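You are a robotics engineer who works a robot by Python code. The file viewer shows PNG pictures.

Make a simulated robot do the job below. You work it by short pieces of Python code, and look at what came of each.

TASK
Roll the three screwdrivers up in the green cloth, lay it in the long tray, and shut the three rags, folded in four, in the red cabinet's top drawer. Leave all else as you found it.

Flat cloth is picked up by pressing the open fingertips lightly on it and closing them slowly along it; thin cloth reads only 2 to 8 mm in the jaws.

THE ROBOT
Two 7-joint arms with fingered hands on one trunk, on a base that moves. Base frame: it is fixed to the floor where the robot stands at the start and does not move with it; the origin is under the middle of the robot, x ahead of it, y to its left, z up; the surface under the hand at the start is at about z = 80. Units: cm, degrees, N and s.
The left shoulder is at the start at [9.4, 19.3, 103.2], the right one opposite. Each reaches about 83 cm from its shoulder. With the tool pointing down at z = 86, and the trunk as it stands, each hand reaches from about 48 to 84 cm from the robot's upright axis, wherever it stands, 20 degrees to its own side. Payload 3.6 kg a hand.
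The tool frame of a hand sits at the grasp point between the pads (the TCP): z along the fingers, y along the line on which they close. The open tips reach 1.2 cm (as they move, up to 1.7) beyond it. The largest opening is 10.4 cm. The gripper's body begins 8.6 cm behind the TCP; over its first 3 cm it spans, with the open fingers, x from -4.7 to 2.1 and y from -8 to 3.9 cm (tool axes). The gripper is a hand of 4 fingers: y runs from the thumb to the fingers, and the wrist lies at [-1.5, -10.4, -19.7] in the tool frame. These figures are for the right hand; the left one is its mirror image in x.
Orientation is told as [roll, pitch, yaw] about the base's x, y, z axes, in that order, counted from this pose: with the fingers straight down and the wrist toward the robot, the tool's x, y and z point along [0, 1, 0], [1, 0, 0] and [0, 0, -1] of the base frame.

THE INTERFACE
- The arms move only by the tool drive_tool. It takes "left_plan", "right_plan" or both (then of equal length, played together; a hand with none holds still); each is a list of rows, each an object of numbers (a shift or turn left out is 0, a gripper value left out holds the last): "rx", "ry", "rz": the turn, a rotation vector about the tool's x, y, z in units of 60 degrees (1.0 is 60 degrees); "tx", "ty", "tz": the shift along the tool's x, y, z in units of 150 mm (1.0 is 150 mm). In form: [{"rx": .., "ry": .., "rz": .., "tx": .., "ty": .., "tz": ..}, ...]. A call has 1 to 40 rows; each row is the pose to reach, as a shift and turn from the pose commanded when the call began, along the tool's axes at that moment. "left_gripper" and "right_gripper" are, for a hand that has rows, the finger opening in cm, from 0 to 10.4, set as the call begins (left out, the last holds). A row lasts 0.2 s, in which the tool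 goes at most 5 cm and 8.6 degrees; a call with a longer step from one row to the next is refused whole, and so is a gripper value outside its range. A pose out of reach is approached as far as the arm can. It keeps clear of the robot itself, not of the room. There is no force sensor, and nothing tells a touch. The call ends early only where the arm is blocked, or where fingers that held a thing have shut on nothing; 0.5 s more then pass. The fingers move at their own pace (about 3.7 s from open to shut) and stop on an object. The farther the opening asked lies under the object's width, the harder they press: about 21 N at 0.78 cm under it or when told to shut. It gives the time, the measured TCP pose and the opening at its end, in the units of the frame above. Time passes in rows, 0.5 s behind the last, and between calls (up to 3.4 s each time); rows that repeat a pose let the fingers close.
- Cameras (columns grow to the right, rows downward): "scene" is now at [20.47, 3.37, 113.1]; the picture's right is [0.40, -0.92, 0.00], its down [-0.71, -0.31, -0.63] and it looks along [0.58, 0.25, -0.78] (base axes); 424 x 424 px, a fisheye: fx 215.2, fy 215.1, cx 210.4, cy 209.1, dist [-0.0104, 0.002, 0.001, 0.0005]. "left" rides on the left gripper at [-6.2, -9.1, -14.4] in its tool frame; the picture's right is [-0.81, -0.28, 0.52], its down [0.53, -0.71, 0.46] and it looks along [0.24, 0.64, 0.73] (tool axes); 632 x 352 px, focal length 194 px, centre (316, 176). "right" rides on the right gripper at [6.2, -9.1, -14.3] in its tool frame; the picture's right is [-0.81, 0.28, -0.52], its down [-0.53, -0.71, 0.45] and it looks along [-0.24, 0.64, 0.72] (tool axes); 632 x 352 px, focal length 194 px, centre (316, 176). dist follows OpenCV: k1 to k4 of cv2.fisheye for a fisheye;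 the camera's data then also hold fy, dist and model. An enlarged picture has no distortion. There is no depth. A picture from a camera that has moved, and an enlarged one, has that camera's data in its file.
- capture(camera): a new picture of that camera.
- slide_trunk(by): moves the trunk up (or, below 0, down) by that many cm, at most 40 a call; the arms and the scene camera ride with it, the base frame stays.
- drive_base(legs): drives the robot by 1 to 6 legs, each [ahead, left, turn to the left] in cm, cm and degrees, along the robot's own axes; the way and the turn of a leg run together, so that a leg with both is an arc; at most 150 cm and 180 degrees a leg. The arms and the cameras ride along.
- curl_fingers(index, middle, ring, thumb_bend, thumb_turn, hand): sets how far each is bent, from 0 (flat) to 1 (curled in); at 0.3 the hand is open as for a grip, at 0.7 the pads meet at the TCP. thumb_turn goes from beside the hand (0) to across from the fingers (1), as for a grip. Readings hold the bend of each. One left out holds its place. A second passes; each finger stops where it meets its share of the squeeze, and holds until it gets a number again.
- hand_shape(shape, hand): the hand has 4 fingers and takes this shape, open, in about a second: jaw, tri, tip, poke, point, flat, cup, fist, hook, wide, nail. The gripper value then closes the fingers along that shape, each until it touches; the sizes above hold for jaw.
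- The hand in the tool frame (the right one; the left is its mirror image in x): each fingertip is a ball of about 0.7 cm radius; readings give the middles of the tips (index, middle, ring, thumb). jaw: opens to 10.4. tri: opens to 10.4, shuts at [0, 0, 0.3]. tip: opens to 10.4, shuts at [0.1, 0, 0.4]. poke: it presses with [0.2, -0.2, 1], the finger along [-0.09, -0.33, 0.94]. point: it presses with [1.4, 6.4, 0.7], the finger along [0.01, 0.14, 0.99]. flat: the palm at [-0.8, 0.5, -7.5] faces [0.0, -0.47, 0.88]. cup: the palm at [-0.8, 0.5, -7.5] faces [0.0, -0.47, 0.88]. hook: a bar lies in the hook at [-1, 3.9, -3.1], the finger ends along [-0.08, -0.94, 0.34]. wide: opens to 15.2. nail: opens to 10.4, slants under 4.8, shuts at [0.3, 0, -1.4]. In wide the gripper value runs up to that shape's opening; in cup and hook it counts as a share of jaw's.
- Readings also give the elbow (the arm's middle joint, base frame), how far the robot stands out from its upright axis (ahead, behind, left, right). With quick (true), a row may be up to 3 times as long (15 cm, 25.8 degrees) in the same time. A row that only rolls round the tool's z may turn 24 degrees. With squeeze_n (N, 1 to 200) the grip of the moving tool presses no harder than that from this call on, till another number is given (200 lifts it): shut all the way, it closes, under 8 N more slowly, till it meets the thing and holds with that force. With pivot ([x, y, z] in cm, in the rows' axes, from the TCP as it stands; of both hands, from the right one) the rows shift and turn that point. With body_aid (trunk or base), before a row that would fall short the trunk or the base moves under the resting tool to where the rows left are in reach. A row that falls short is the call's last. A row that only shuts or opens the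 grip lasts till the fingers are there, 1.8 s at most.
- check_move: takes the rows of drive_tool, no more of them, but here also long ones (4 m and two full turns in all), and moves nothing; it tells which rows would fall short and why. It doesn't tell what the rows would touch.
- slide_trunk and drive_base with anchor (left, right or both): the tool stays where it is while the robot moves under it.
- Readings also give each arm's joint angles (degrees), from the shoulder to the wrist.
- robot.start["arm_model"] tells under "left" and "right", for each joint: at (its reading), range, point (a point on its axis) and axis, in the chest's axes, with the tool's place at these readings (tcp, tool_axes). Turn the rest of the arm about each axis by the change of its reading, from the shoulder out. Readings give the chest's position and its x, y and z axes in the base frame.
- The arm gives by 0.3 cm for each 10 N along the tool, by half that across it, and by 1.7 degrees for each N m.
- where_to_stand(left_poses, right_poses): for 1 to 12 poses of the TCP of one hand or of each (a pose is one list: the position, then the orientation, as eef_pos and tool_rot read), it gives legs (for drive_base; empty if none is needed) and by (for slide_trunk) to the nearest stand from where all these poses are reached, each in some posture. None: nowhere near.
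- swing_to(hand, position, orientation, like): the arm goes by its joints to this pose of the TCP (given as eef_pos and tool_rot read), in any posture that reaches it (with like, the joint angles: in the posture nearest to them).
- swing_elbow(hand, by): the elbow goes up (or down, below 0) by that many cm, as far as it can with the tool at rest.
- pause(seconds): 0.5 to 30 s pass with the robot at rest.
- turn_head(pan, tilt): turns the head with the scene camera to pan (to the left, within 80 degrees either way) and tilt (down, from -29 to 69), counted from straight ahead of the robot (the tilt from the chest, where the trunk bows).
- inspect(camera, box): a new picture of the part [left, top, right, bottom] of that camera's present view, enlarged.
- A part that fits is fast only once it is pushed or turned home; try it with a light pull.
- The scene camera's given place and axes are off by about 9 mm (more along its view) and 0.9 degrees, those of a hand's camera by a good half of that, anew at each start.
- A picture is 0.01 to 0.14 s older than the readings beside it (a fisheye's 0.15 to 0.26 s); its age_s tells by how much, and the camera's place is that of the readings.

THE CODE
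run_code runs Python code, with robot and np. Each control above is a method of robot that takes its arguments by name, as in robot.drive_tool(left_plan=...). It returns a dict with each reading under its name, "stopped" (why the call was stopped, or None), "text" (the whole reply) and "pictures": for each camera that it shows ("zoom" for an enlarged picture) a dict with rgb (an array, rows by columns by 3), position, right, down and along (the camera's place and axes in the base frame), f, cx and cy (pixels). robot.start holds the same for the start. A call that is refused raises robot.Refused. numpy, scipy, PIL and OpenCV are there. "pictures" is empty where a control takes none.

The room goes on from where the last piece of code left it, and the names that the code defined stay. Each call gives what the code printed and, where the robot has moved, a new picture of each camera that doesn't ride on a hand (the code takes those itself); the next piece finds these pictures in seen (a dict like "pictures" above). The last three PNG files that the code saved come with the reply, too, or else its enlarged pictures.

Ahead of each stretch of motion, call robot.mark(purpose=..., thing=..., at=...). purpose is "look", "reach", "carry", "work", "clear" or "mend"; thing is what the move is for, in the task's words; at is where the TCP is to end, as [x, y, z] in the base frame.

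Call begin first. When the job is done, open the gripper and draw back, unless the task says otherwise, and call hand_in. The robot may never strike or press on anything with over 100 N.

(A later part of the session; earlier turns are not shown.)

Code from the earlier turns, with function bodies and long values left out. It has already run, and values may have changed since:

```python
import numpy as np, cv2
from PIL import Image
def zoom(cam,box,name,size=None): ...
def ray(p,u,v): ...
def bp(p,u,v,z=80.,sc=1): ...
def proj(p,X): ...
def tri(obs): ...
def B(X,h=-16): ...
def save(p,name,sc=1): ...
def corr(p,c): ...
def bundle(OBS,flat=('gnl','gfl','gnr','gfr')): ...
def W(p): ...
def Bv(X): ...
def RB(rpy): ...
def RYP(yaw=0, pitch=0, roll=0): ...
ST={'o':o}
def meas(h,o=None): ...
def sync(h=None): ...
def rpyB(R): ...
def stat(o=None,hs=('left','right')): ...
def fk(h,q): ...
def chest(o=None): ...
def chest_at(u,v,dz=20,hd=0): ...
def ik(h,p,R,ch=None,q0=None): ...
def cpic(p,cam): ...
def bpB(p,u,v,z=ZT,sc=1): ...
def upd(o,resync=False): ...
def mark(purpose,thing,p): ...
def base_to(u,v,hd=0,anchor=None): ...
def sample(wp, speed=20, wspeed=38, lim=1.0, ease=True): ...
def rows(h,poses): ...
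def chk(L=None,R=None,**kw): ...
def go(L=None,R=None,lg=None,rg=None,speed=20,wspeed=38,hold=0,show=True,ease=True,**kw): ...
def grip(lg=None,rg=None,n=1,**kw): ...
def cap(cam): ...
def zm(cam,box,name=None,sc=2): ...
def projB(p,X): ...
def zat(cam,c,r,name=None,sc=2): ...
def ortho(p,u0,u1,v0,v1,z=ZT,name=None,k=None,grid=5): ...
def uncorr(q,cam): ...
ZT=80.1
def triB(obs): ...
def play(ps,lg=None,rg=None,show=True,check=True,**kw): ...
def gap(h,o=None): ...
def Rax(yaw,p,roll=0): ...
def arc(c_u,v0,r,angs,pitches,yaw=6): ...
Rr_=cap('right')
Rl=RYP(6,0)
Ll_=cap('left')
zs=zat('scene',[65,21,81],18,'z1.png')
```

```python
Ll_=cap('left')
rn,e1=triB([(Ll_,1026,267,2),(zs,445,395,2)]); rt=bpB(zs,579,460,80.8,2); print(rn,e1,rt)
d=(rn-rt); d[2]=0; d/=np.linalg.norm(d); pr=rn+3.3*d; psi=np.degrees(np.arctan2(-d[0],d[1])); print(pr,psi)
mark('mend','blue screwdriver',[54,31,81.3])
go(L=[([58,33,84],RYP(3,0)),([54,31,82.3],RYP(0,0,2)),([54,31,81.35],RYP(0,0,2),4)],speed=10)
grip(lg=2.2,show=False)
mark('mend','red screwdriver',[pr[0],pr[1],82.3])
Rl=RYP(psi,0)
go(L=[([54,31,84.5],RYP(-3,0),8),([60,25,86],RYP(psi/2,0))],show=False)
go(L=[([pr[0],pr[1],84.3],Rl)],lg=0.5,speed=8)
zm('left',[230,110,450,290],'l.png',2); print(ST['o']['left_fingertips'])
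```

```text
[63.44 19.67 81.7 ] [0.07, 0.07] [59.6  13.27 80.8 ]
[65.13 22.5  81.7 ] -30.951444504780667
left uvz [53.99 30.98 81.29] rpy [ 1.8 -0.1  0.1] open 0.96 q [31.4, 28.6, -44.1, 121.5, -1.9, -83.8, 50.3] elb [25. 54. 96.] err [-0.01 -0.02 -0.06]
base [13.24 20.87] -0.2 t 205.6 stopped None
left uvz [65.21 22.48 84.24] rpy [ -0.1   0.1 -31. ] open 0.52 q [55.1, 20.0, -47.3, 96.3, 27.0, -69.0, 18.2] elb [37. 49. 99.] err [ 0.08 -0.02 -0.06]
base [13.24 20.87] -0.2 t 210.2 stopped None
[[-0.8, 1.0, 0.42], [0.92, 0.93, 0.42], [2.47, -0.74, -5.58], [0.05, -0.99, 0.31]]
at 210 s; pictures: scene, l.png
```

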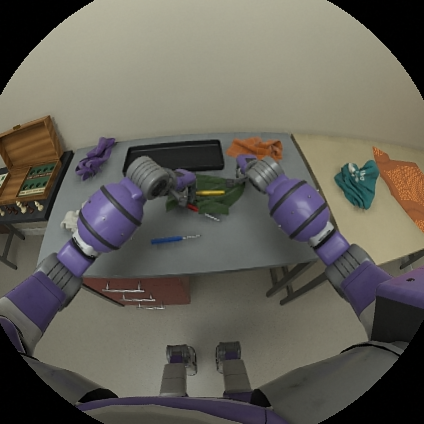

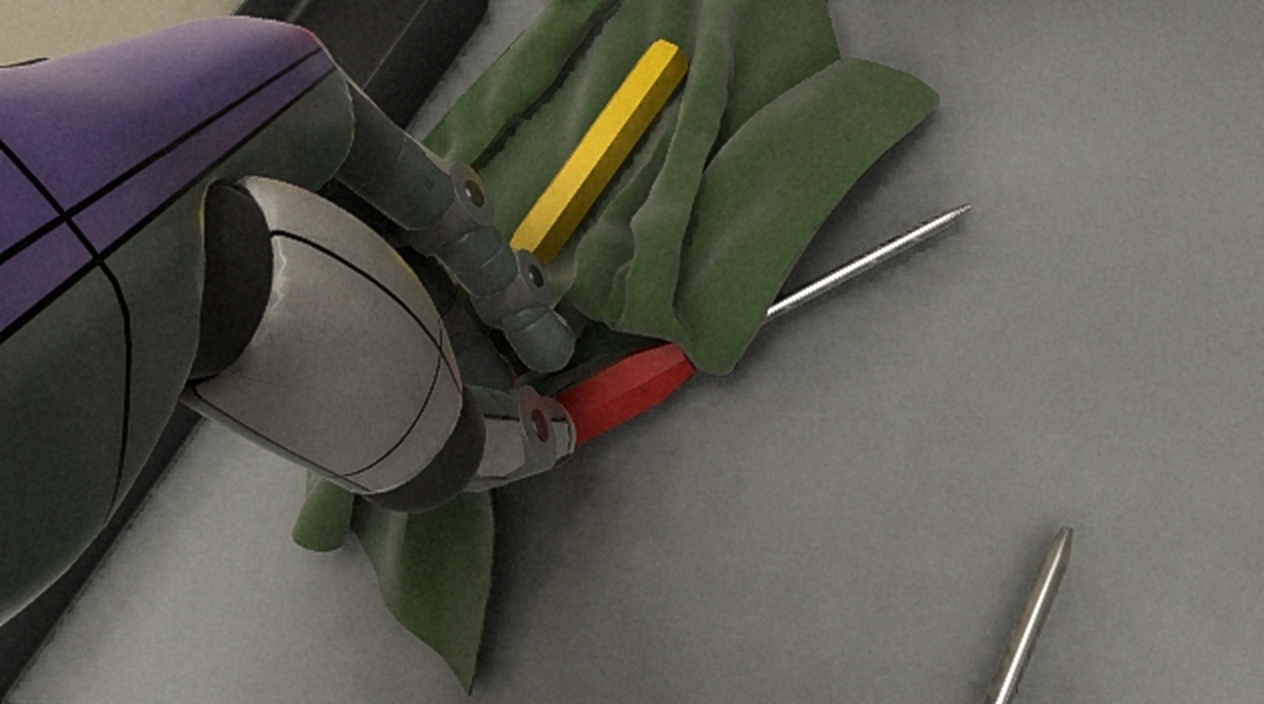

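```python
zl=zm('left',[230,110,450,290])
rn=bpB(zl,690,358,80.8,2); rt=bpB(zl,971,207,80.8,2); print(rn,rt,bpB(zs,445,395,80.8,2),bpB(zs,579,460,80.8,2))
d=(rn-rt); d/=np.linalg.norm(d); pr=rn+2.9*d; psi=np.degrees(np.arctan2(-d[0],d[1])); print(pr,psi)
Rl=RYP(psi,0)
go(L=[([pr[0]-.15,pr[1],82.2],Rl)],speed=3)
zm('left',[230,110,450,290],'z2.png',2)
chk(R=[([68,-2,84],RYP(0,-8)),([57,-15,84],RYP(0,-8))])
```

```text
[63.72 19.39 80.8 ] [59.68 13.14 80.8 ] [63.96 19.69 80.8 ] [59.6  13.27 80.8 ]
[65.29 21.83 80.8 ] -32.837606615029706
left uvz [65.16 21.78 82.19] rpy [ -0.1   0.  -32.9] open 0.49 q [54.3, 19.1, -48.4, 93.0, 27.0, -65.1, 15.9] elb [37. 49. 99.] err [ 0.02 -0.05 -0.01]
base [13.24 20.87] -0.2 t 211.7 stopped None
8 rows: every row is in reach
right fingertips at the last pose, as now bent (base frame): [[51.1, -29.5, 83.6], [50.7, -31.3, 83.6], [50.0, -32.8, 83.9], [50.0, -30.0, 83.5]]
at 212 s; pictures: scene, z2.png
```

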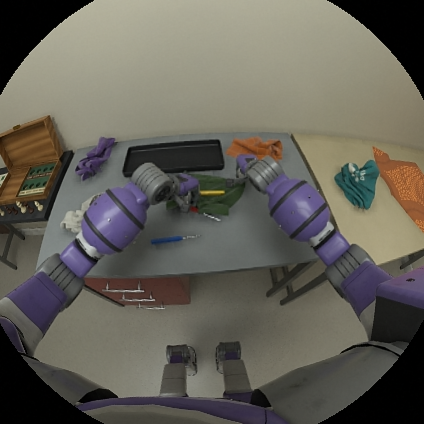

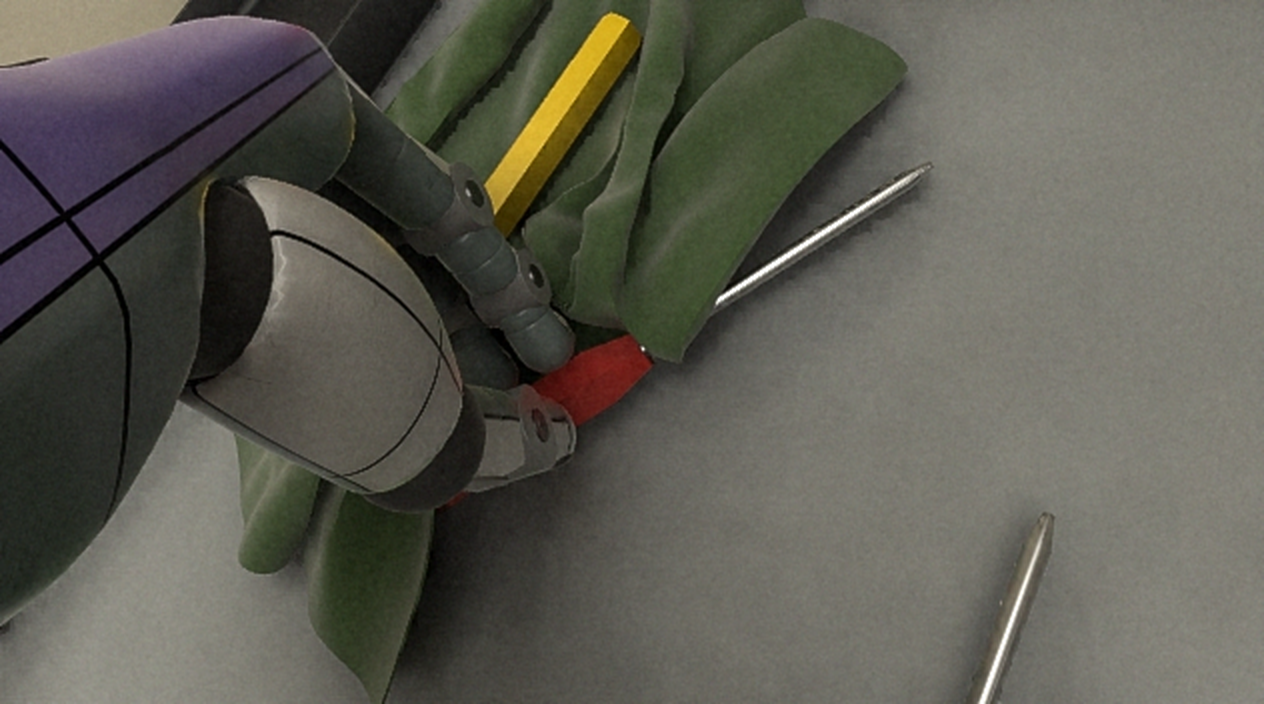

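```python
go(L=[([pr[0]-.15,pr[1],81.8],Rl)],speed=3,ease=False)
mark('mend','green cloth',[59,-13,84])
go(R=[([69,-2,84],RYP(0,-8)),([59,-13,84],RYP(0,-8))],speed=8); stat(); print(gap('right'))
save(cap('left'),'l.png',2); zs=zat('scene',[64,8,81],22,'z1.png')
```

```text
left uvz [65.2  21.79 82.  ] rpy [ -0.2  -0.1 -32.8] open 0.52 q [54.2, 19.0, -48.5, 92.6, 26.9, -64.6, 15.8] elb [36. 49. 99.] err [ 0.06 -0.05  0.2 ]
base [13.24 20.87] -0.2 t 212.6 stopped None
right uvz [ 59.07 -12.94  84.02] rpy [ 0.2 -7.9 -0.1] open 0.0 q [17.0, 64.6, -18.5, 112.3, 27.5, -42.5, 43.9] elb [ 20. -26. 109.] err [0.07 0.06 0.02]
base [13.24 20.87] -0.2 t 216.3 stopped None
left uvz [65.19 21.76 81.94] rpy [ -0.2  -0.1 -32.8] open 0.61 q [54.2, 19.0, -48.5, 92.6, 26.9, -64.6, 15.9] elb [36. 49. 99.] err [ 0.04 -0.07  0.14]
right uvz [ 59.07 -12.94  84.02] rpy [ 0.2 -7.9 -0.1] open 0.0 q [17.0, 64.6, -18.5, 112.3, 27.5, -42.5, 43.9] elb [ 20. -26. 109.] err [0.07 0.06 0.02]
base [13.24 20.87] -0.2 t 216.3 stopped None
[0.85 1.02]
at 218 s; pictures: scene, l.png, z1.png
```

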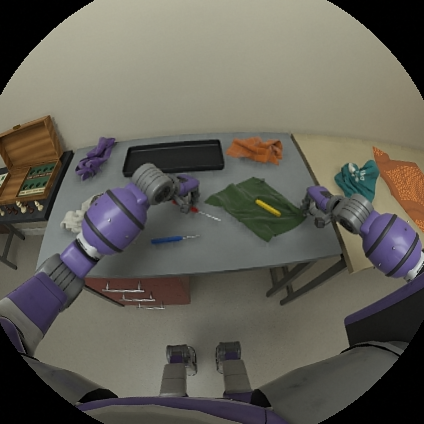

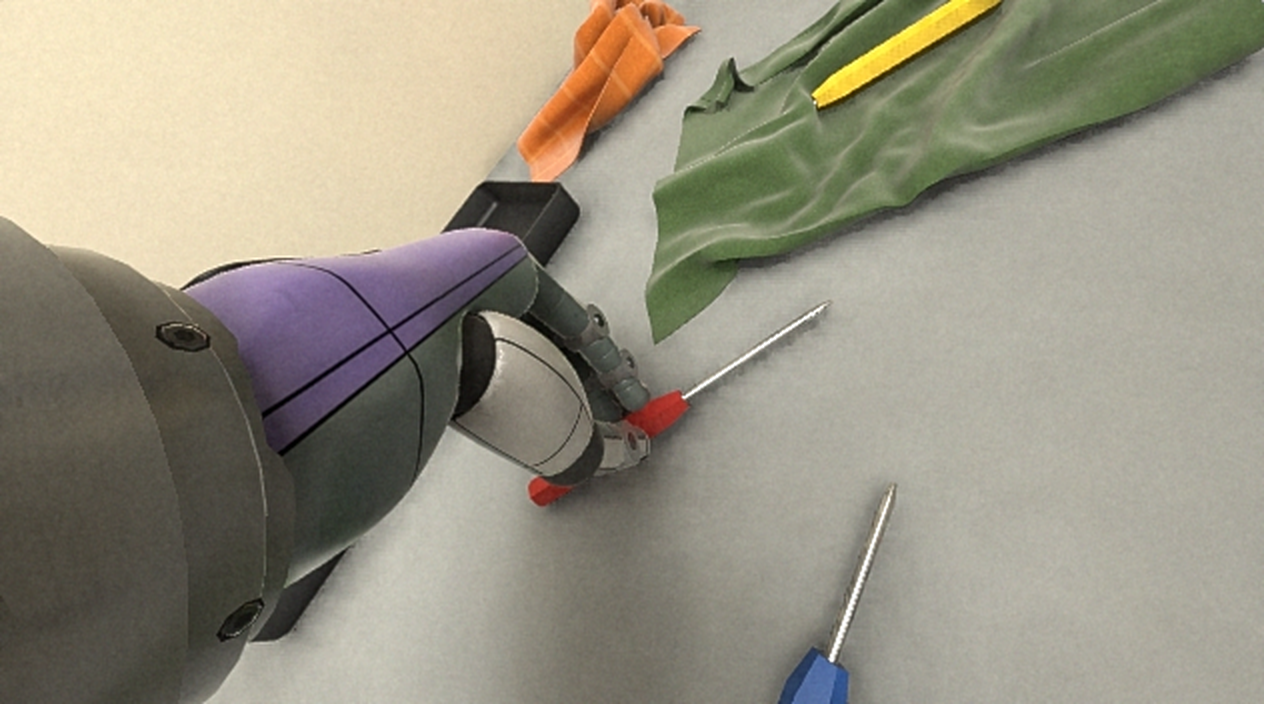

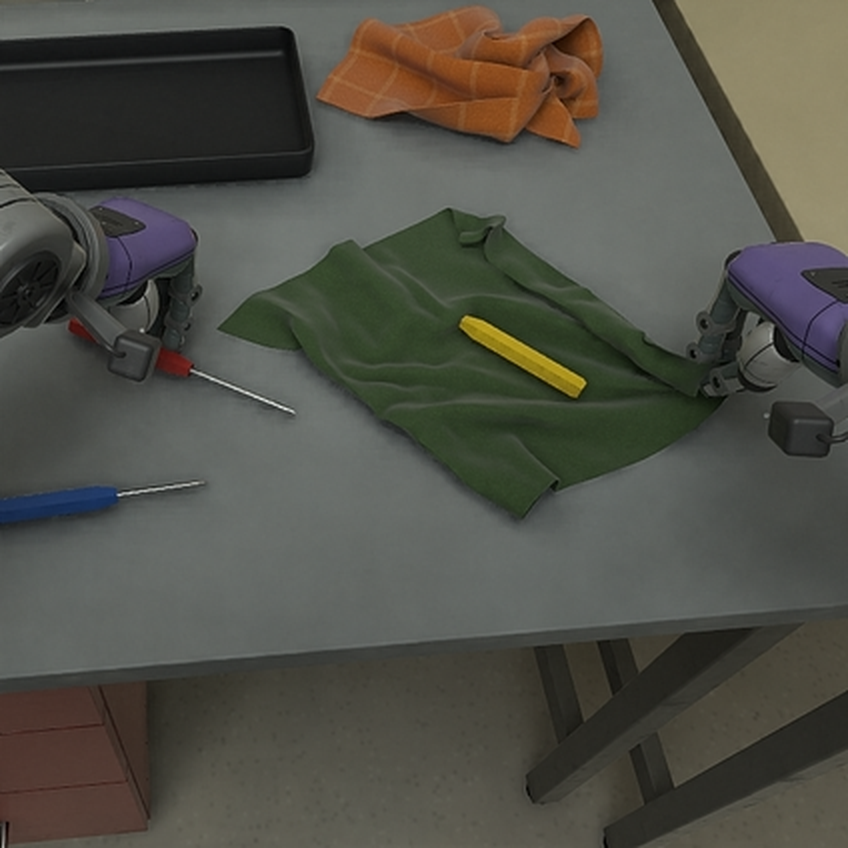

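```python
zs=zat('scene',[64,2,81],15,'z2.png'); ortho(zs,48,80,-16,20,ZT+.4,'z1.png',grid=2)
Ll_=cap('left'); Rr_=cap('right'); save(Rr_,'r.png',2)
```

```text
at 222 s; pictures: z2.png, z1.png, r.png
```

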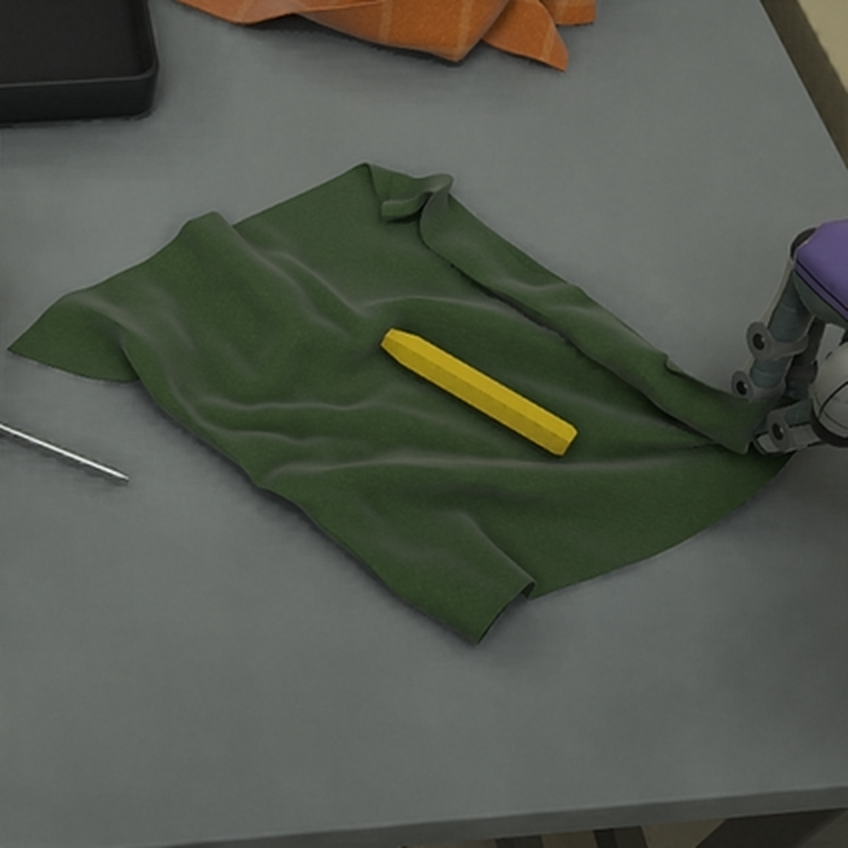

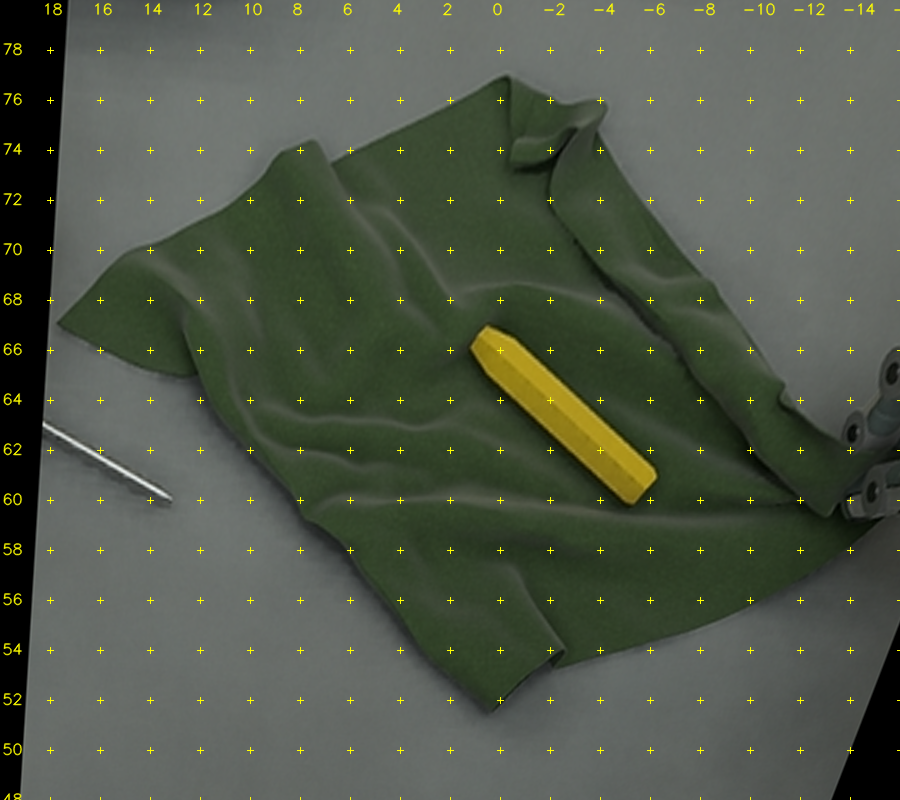

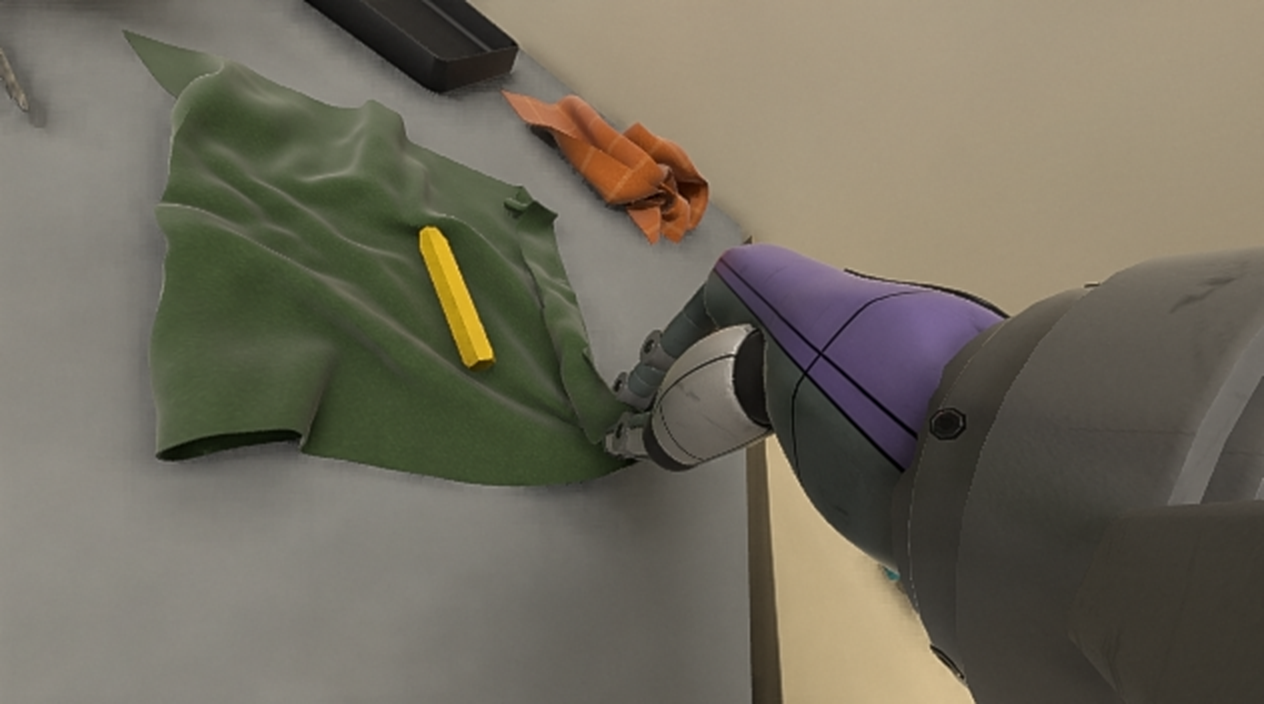

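```python
yn,e=triB([(Rr_,430,232,2),(zs,388,337,2)]); yb,e2=triB([(Rr_,480,360,2),(zs,568,441,2)]); print(yn,e,yb,e2)
dy=yn-yb; dy/=np.linalg.norm(dy); psiy=np.degrees(np.arctan2(-dy[0],dy[1])); py=yb+4.8*dy; print(py,psiy)
mark('mend','green cloth',[67.4,14.6,81])
go(L=[([65.3,21.8,84],Rl,4),([66,20,87],RYP(-50,0))],R=[([59,-13,84],RYP(0,-8),4),([59,-13.5,84.2],RYP(0,-8))],rg=2.4,speed=7,hold=1,show=False)
go(R=[([59.5,-13,89],RYP(-10,-4))],show=False)
upd(robot.hand_shape(shape='tip',hand='left')); upd(robot.hand_shape(shape='nail',hand='right'))
Rl=RYP(-88,0); Ry_=RYP(psiy,0)
go(L=[([67,16.5,86],RYP(-75,0)),([67.4,14.6,83],Rl)],R=[([61,-7,88],RYP(-30,0)),([py[0],py[1],84],Ry_)],lg=2.9,rg=2.7,speed=5,wspeed=16)
print(ST['o']['left_fingertips'],ST['o']['right_fingertips'])
zm('left',[230,110,450,290],'l.png',2); zr=zm('right',[190,120,420,300],'r.png',2)
```

```text
[66.18  0.91 80.84] [0.06, 0.06] [60.06 -5.49 81.06] [0.08, 0.08]
[63.38 -2.02 80.94] -43.75753514464276
left uvz [67.36 14.53 82.96] rpy [ -0.2  -0.3 -87.7] open 3.1 q [73.2, 4.5, -52.2, 54.3, 71.1, -67.5, -57.5] elb [ 44.  41. 105.] err [-0.04 -0.07 -0.04]
right uvz [63.35 -2.03 84.02] rpy [  0.    0.3 -43.6] open 2.7 q [44.3, 30.3, -34.2, 105.3, 1.8, -97.5, 74.6] elb [ 31. -12.  99.] err [-0.03 -0.    0.02]
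base [13.24 20.87] -0.2 t 231.2 stopped None
[[-0.11, 2.12, 0.37], [0.89, -0.43, -4.75], [2.47, -0.74, -5.58], [-0.03, -2.19, 0.27]] [[0.31, 2.19, -1.34], [-0.86, -0.43, -4.73], [-2.47, -0.71, -5.52], [0.23, -2.23, -1.49]]
at 231 s; pictures: scene, l.png, r.png
```

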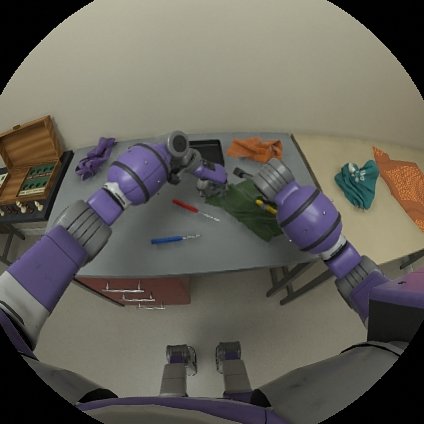

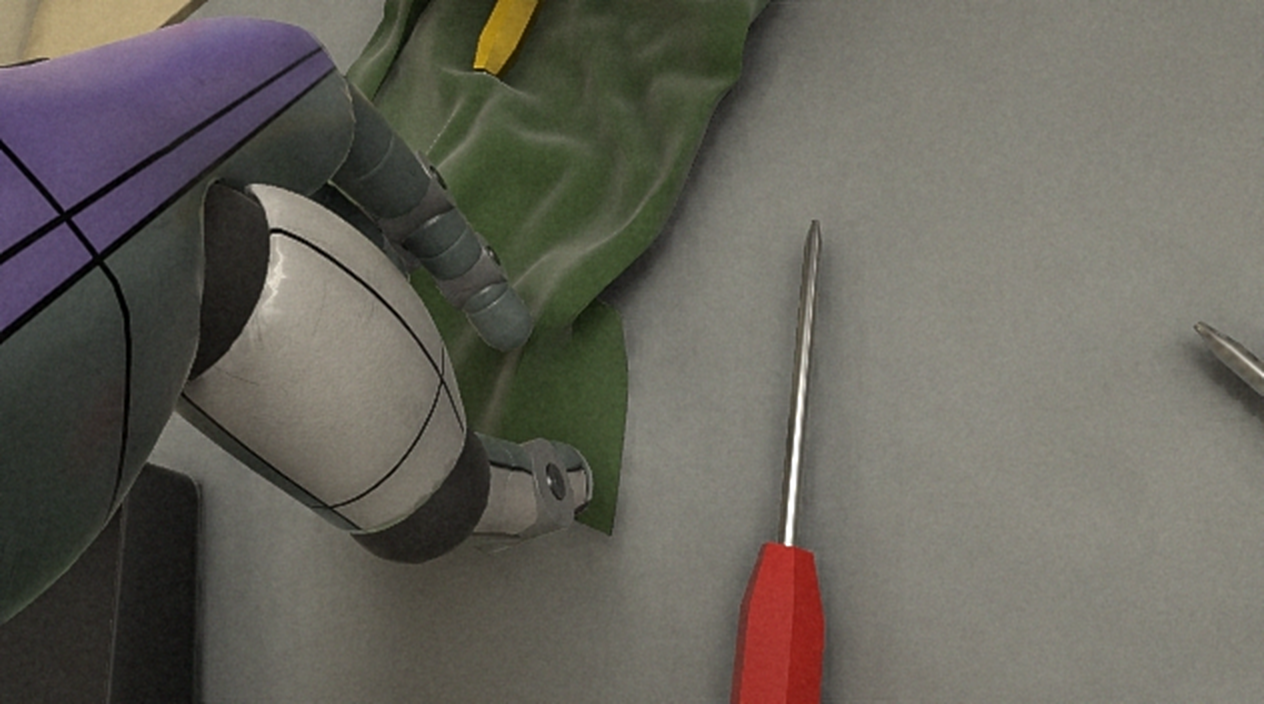

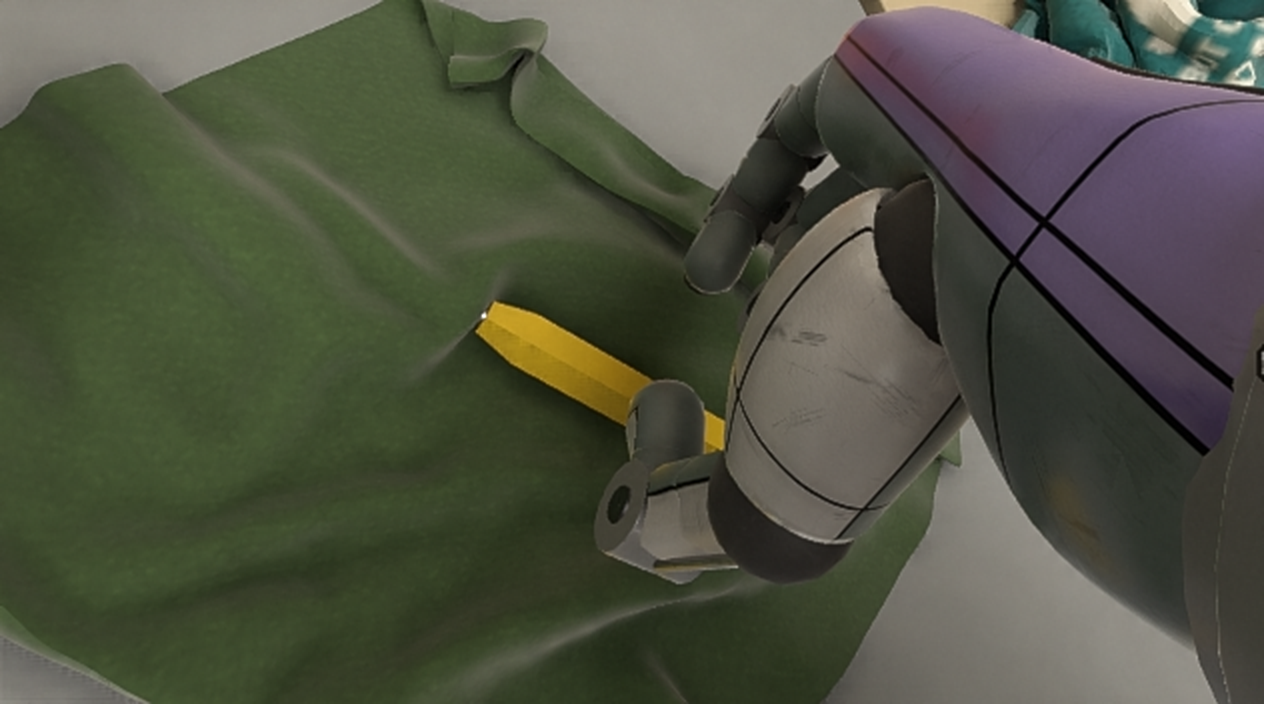

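```python
go(L=[([67.4,14.6,80.95],Rl)],R=[([py[0],py[1],79.48],Ry_)],speed=4)
grip(lg=0,squeeze_n=20,show=False); print('left gap',gap('left'),ST['o']['left_fingertips'])
grip(rg=0,squeeze_n=7); print(ST['o']['right_fingertips'])
mark('mend','yellow screwdriver',[57,-9,83])
go(L=[([68,16,82],Rl),([71.5,21,83],Rl)],R=[([py[0]-.5,py[1]-.5,80.8],Ry_),([58.5,-8.5,82],RYP(-35,0))],speed=5); print(gap('left'),ST['o']['right_fingertips'])
save(cap('right'),'r.png',2); zs=zat('scene',[64,6,81],20,'z1.png')
```

```text
left uvz [67.5  14.49 81.19] rpy [ -0.1  -0.3 -88.2] open 2.55 q [72.9, 2.8, -52.0, 49.4, 71.6, -65.9, -61.6] elb [ 44.  40. 105.] err [ 0.1  -0.11  0.24]
right uvz [63.43 -2.   79.49] rpy [  0.    0.3 -43.5] open 2.7 q [41.8, 28.7, -35.5, 98.9, -1.1, -90.1, 76.4] elb [ 31. -11.  98.] err [0.05 0.02 0.01]
base [13.24 20.87] -0.2 t 233.8 stopped None
left gap [1.41 0.3 ] [[-0.57, 0.81, 0.21], [0.79, -0.3, -5.64], [2.49, -0.6, -6.41], [-0.39, -0.6, -0.06]]
right uvz [63.45 -1.99 79.51] rpy [  0.    0.3 -43.5] open 1.07 q [41.9, 28.7, -35.5, 98.9, -1.0, -90.1, 76.4] elb [ 31. -11.  98.] err [0.07 0.03 0.03]
base [13.24 20.87] -0.2 t 236.6 stopped None
[[0.31, 1.07, -1.45], [-0.89, -0.44, -5.4], [-2.45, -0.77, -5.97], [0.3, -1.47, -1.52]]
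left uvz [71.5  20.91 82.94] rpy [ -0.2  -0.3 -88.2] open 0.78 q [78.5, 4.8, -47.6, 38.8, 76.2, -70.6, -72.7] elb [ 46.  41. 108.] err [-0.   -0.09 -0.06]
right uvz [58.56 -8.54 81.96] rpy [  0.   -0.2 -35. ] open 0.96 q [30.7, 45.7, -28.4, 113.7, 9.0, -83.2, 71.9] elb [ 25. -19. 101.] err [ 0.06 -0.04 -0.04]
base [13.24 20.87] -0.2 t 239.2 stopped None
[1.31 0.37] [[0.24, 1.01, -1.34], [-0.91, -0.25, -5.83], [-2.53, -0.48, -6.49], [0.26, -1.42, -1.49]]
at 240 s; pictures: scene, r.png, z1.png
```

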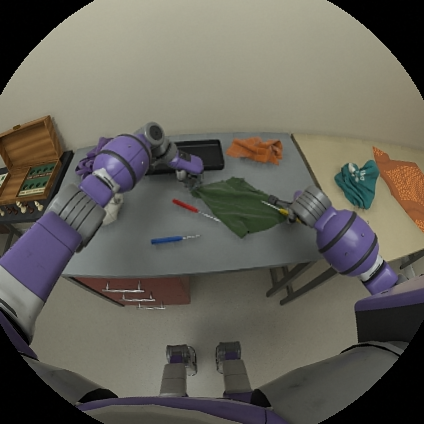

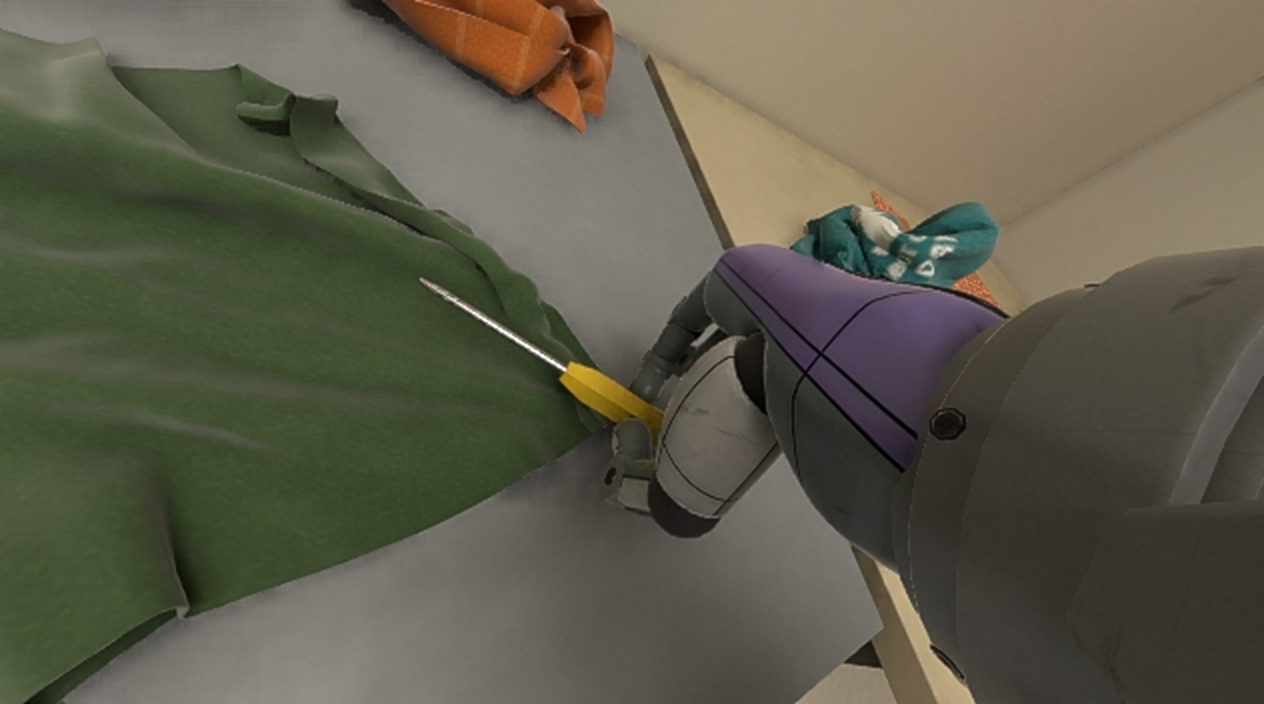

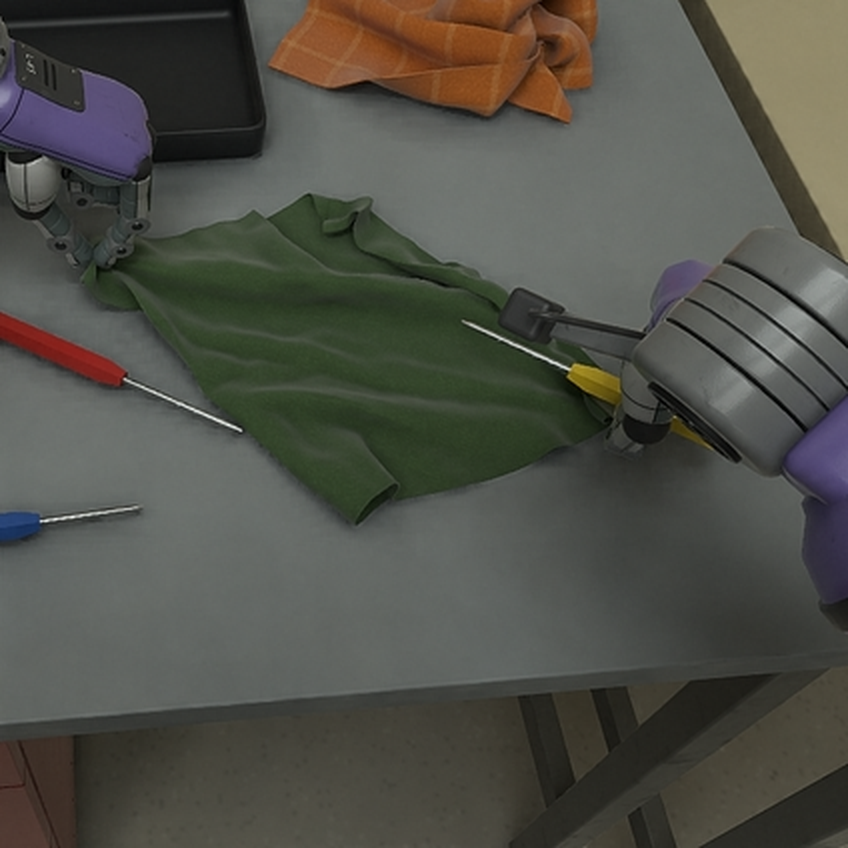

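```python
mark('mend','yellow screwdriver',[58,-19,79.4])
base_to(13,0,0,anchor='both'); stat()
go(R=[([58,-14,83],RYP(-60,0)),([58,-19,81],RYP(-85,0)),([58,-19,79.4],RYP(-85,0),4)],speed=10)
grip(rg=2.9,show=False)
mark('mend','green cloth',[64,4,119])
Lw=[([70,17,92],RYP(-75,-8)),([67,10,106],RYP(-55,-30)),([64,5,119],RYP(-40,-50))]
Rw=[([58,-19,84],RYP(-80,0),10),([54,-19,92],RYP(-35,-15)),([50,-18,97],RYP(5,-40))]
chk(L=Lw,R=Rw)
go(L=Lw,R=Rw,speed=14); print(gap('left'))
save(cap('right'),'r.png',2); zs=zat('scene',[64,3,100],18,'z1.png')
```

```text
left uvz [71.58 21.26 82.98] rpy [ -0.1  -0.2 -88. ] open 0.78 q [79.3, 22.3, -42.2, 32.8, 84.2, -81.3, -93.0] elb [ 45.  30. 109.] err [0. 0. 0.]
right uvz [58.64 -8.2  81.98] rpy [ -0.   -0.2 -34.8] open 0.87 q [43.0, 17.0, -48.3, 107.3, -10.2, -103.0, 78.2] elb [ 31. -25.  96.] err [0. 0. 0.]
base [13.31  0.87] -0.1 t 244.9 stopped None
right uvz [ 57.99 -19.    79.55] rpy [  0.1   0.  -84.9] open 0.9 q [36.3, 2.5, -20.3, 94.1, -31.3, -113.0, 92.7] elb [ 29. -19.  94.] err [-0.01 -0.    0.15]
base [13.32  0.86] -0.1 t 247.4 stopped None
16 rows: right hand would fall short: row 12, 13, 14, 15, 16 (row 12: joint 4 at its end (1 is at the shoulder); short by 1.3 cm and 8.0 degrees; the last pose is in reach with the trunk moved by 5.0 cm; with body_aid the robot looks for a place from which the rows are in reach)
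left fingertips at the last pose, as now bent (base frame): [[63.0, -13.5, 119.4], [61.0, -8.6, 122.5], [62.0, -7.0, 122.9], [62.7, -12.6, 118.5]]
right fingertips at the last pose, as now bent (base frame): [[43.8, -31.0, 99.4], [39.6, -31.3, 100.3], [38.5, -32.7, 100.8], [40.5, -30.4, 96.7]]
right hand would fall short: row 13, 14, 15, 16, 17, 18 (row 13: joint 4 at its end (1 is at the shoulder); short by 0.5 cm and 3.0 degrees; the last pose is in reach with the trunk moved by 5.0 cm; with body_aid the robot looks for a place from which the rows are in reach)
left fingertips at the last pose, as now bent (base frame): [[63.0, -13.5, 119.4], [61.0, -8.6, 122.5], [62.0, -7.0, 122.9], [62.7, -12.6, 118.5]]
right fingertips at the last pose, as now bent (base frame): [[43.8, -31.0, 99.4], [39.6, -31.3, 100.3], [38.5, -32.7, 100.8], [40.5, -30.4, 96.7]]
Traceback (most recent call last):
  File "code74", line 10, in <module>
    go(L=Lw,R=Rw,speed=14); print(gap('left'))
    ~~^^^^^^^^^^^^^^^^^^^^
  File "code11", line 69, in go
    return play(ps,lg,rg,show,**kw)
  File "code28", line 7, in play
    if 'fall short' in t or 'every row is in reach' not in t: print(t); raise RuntimeError('check failed, nothing moved')
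                                                                        ^^^^^^^^^^^^^^^^^^^^^^^^^^^^^^^^^^^^^^^^^^^^^^^^^
RuntimeError: check failed, nothing moved
at 250 s; pictures: scene
```

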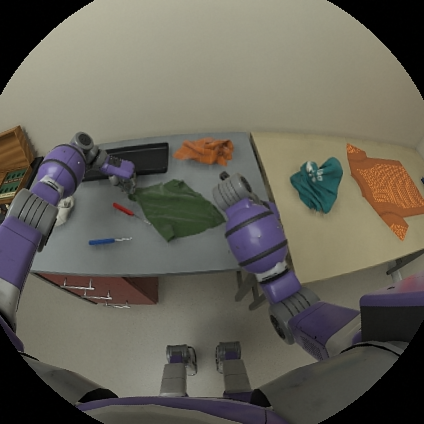

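```python
Rw=[([58,-19,84],RYP(-80,0),10),([59,-19,91],RYP(-35,-12)),([60,-17,96],RYP(25,-25))]
go(L=Lw,R=Rw,speed=14); print(gap('left'))
upd(robot.hand_shape(shape='tri',hand='right'))
save(cap('right'),'r.png',2); zs=zat('scene',[64,3,100],17,'z1.png')
```

```text
left uvz [ 64.03   4.96 119.05] rpy [  0.  -49.9 -40.2] open 0.75 q [56.4, 31.1, -18.8, 131.8, 43.2, -55.7, 14.5] elb [ 36.  35. 102.] err [ 0.03 -0.04  0.05]
right uvz [ 59.92 -16.96  96.04] rpy [ -0.1 -25.2  24.9] open 2.9 q [22.5, 52.7, -14.7, 131.2, 32.2, -45.7, 22.8] elb [ 22. -43. 104.] err [-0.08  0.04  0.04]
base [13.32  0.86] -0.1 t 253.9 stopped None
[1.34 0.33]
at 256 s; pictures: scene, r.png, z1.png
```

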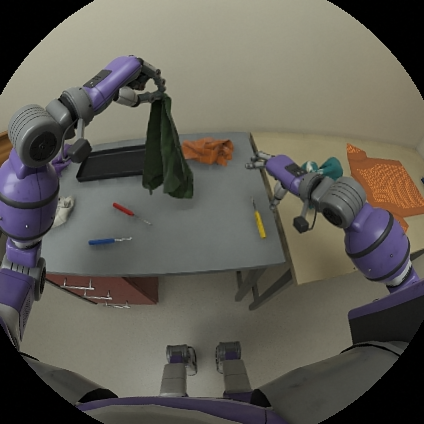

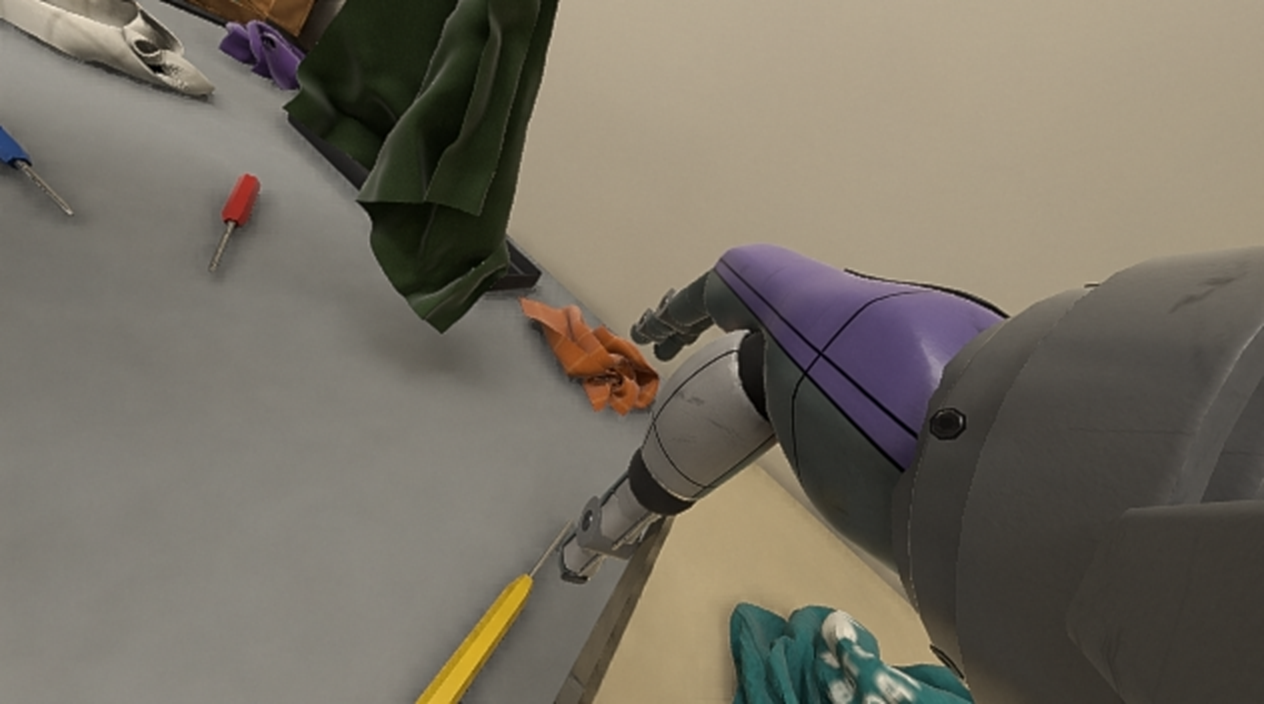

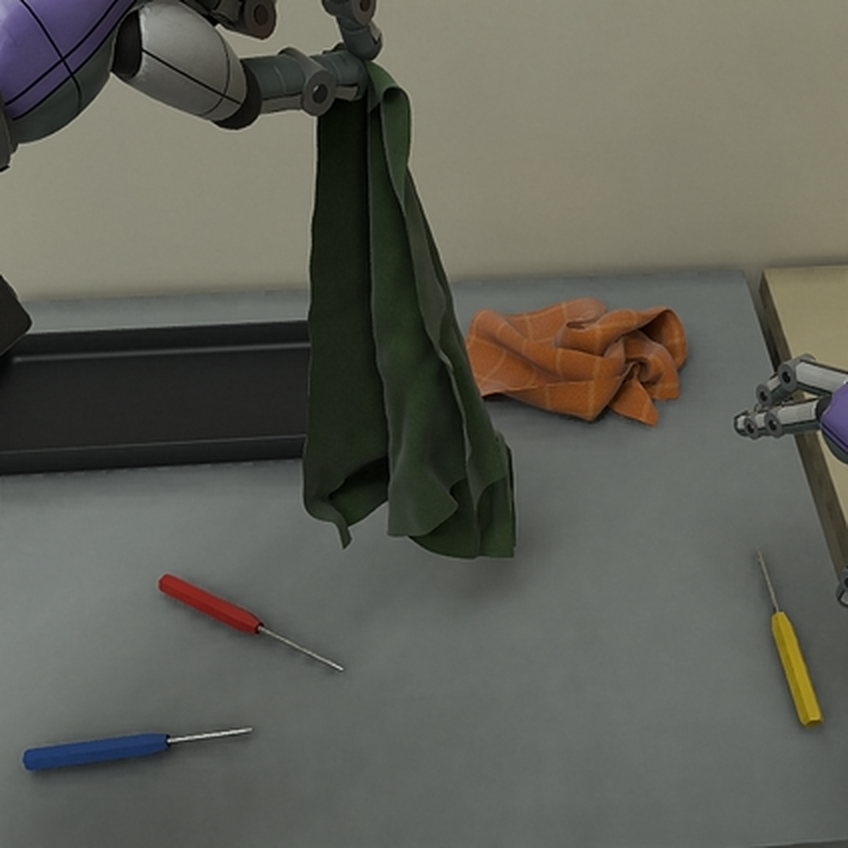

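```python
zr=zm('right',[120,0,330,180],'r.png',2); zs=zat('scene',[64,3,95],8,'z1.png'); Ll_=cap('left'); save(Ll_,'l.png',2)
```

```text
at 260 s; pictures: r.png, z1.png, l.png
```

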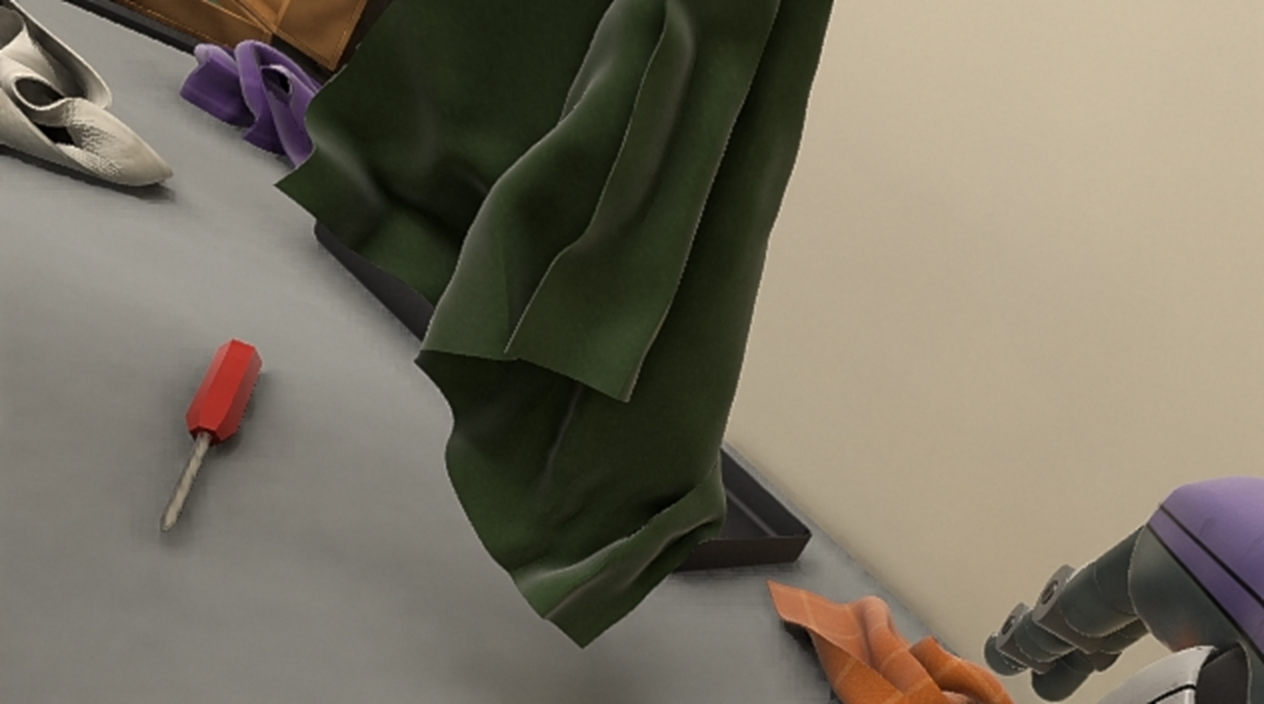

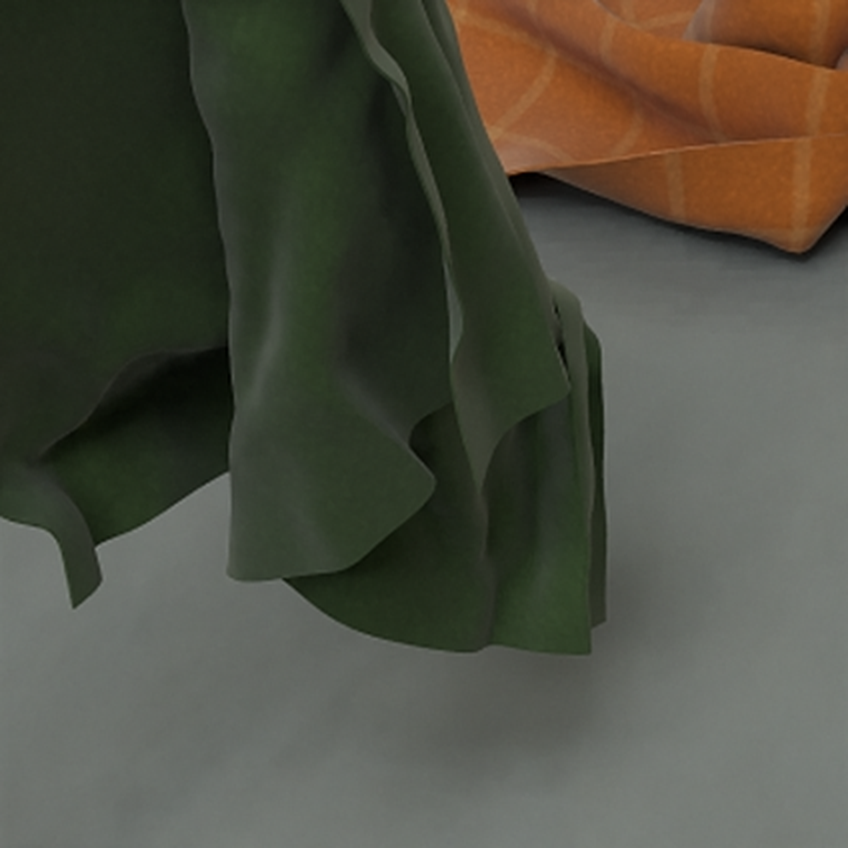

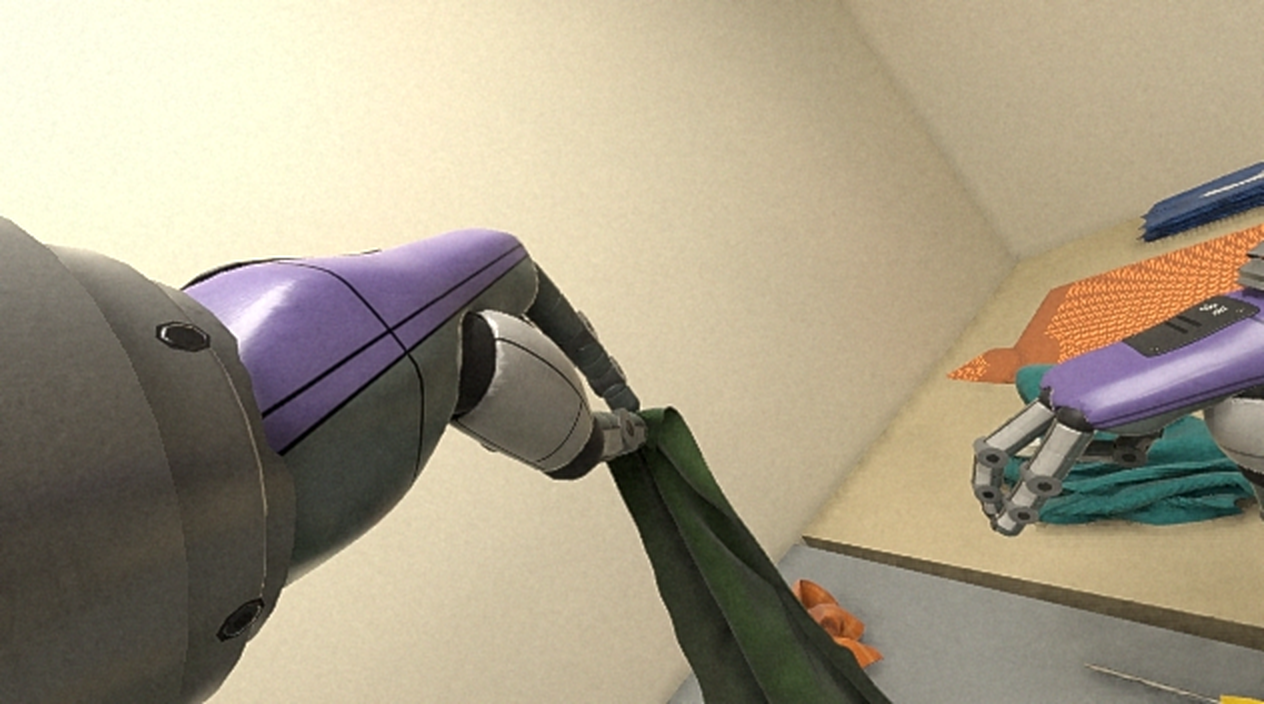

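```python
zr=zm('right',[120,0,330,180]); zs=zat('scene',[64,3,95],8)
def epi(pa,ua,va,pb,img,sc=2,col=(255,0,0),lab=''):
    w=ray(pa,(ua+.5)/sc-.5,(va+.5)/sc-.5); uv=proj(pb,pa['position']+np.linspace(5,90,300)[:,None]*w); uv=(uv+.5)*sc-.5
    uv=uv[np.isfinite(uv).all(1)&(np.abs(uv)<5000).all(1)]; cv2.polylines(img,[uv.astype(np.int32)],False,col,1,cv2.LINE_AA)
def big(p,sc=2): return np.array(Image.fromarray(p['rgb']).resize((p['rgb'].shape[1]*sc,p['rgb'].shape[0]*sc),Image.LANCZOS))
im=big(zs); im=np.clip(im.astype(float)*1.6,0,255).astype(np.uint8)
for (u,v),c in zip([(506,352),(628,400),(416,358),(583,647),(275,184),(592,222)],[(255,0,0),(255,255,0),(0,255,255),(255,0,255),(255,255,255),(255,128,0)]): epi(zr,u,v,zs,im,col=c)
save(im,'z1.png')
for n,a,b in [('B',(506,352),(482,490)),('F1',(628,400),(568,395)),('F2',(416,358),(232,575)),('D',(583,647),(590,654)),('C',(275,184),(75,607))]: print(n,triB([(zr,*a,2),(zs,*b,2)]))
```

```text
B (array([60.68,  2.22, 96.04]), [0.33, 0.33])
F1 (array([63.27,  0.38, 96.17]), [0.15, 0.15])
F2 (array([62.24,  7.85, 92.28]), [0.07, 0.07])
D (array([65.77,  0.3 , 84.95]), [0.42, 0.42])
C (array([58.93, 10.22, 95.52]), [0.1, 0.1])
at 262 s; pictures: z1.png
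```

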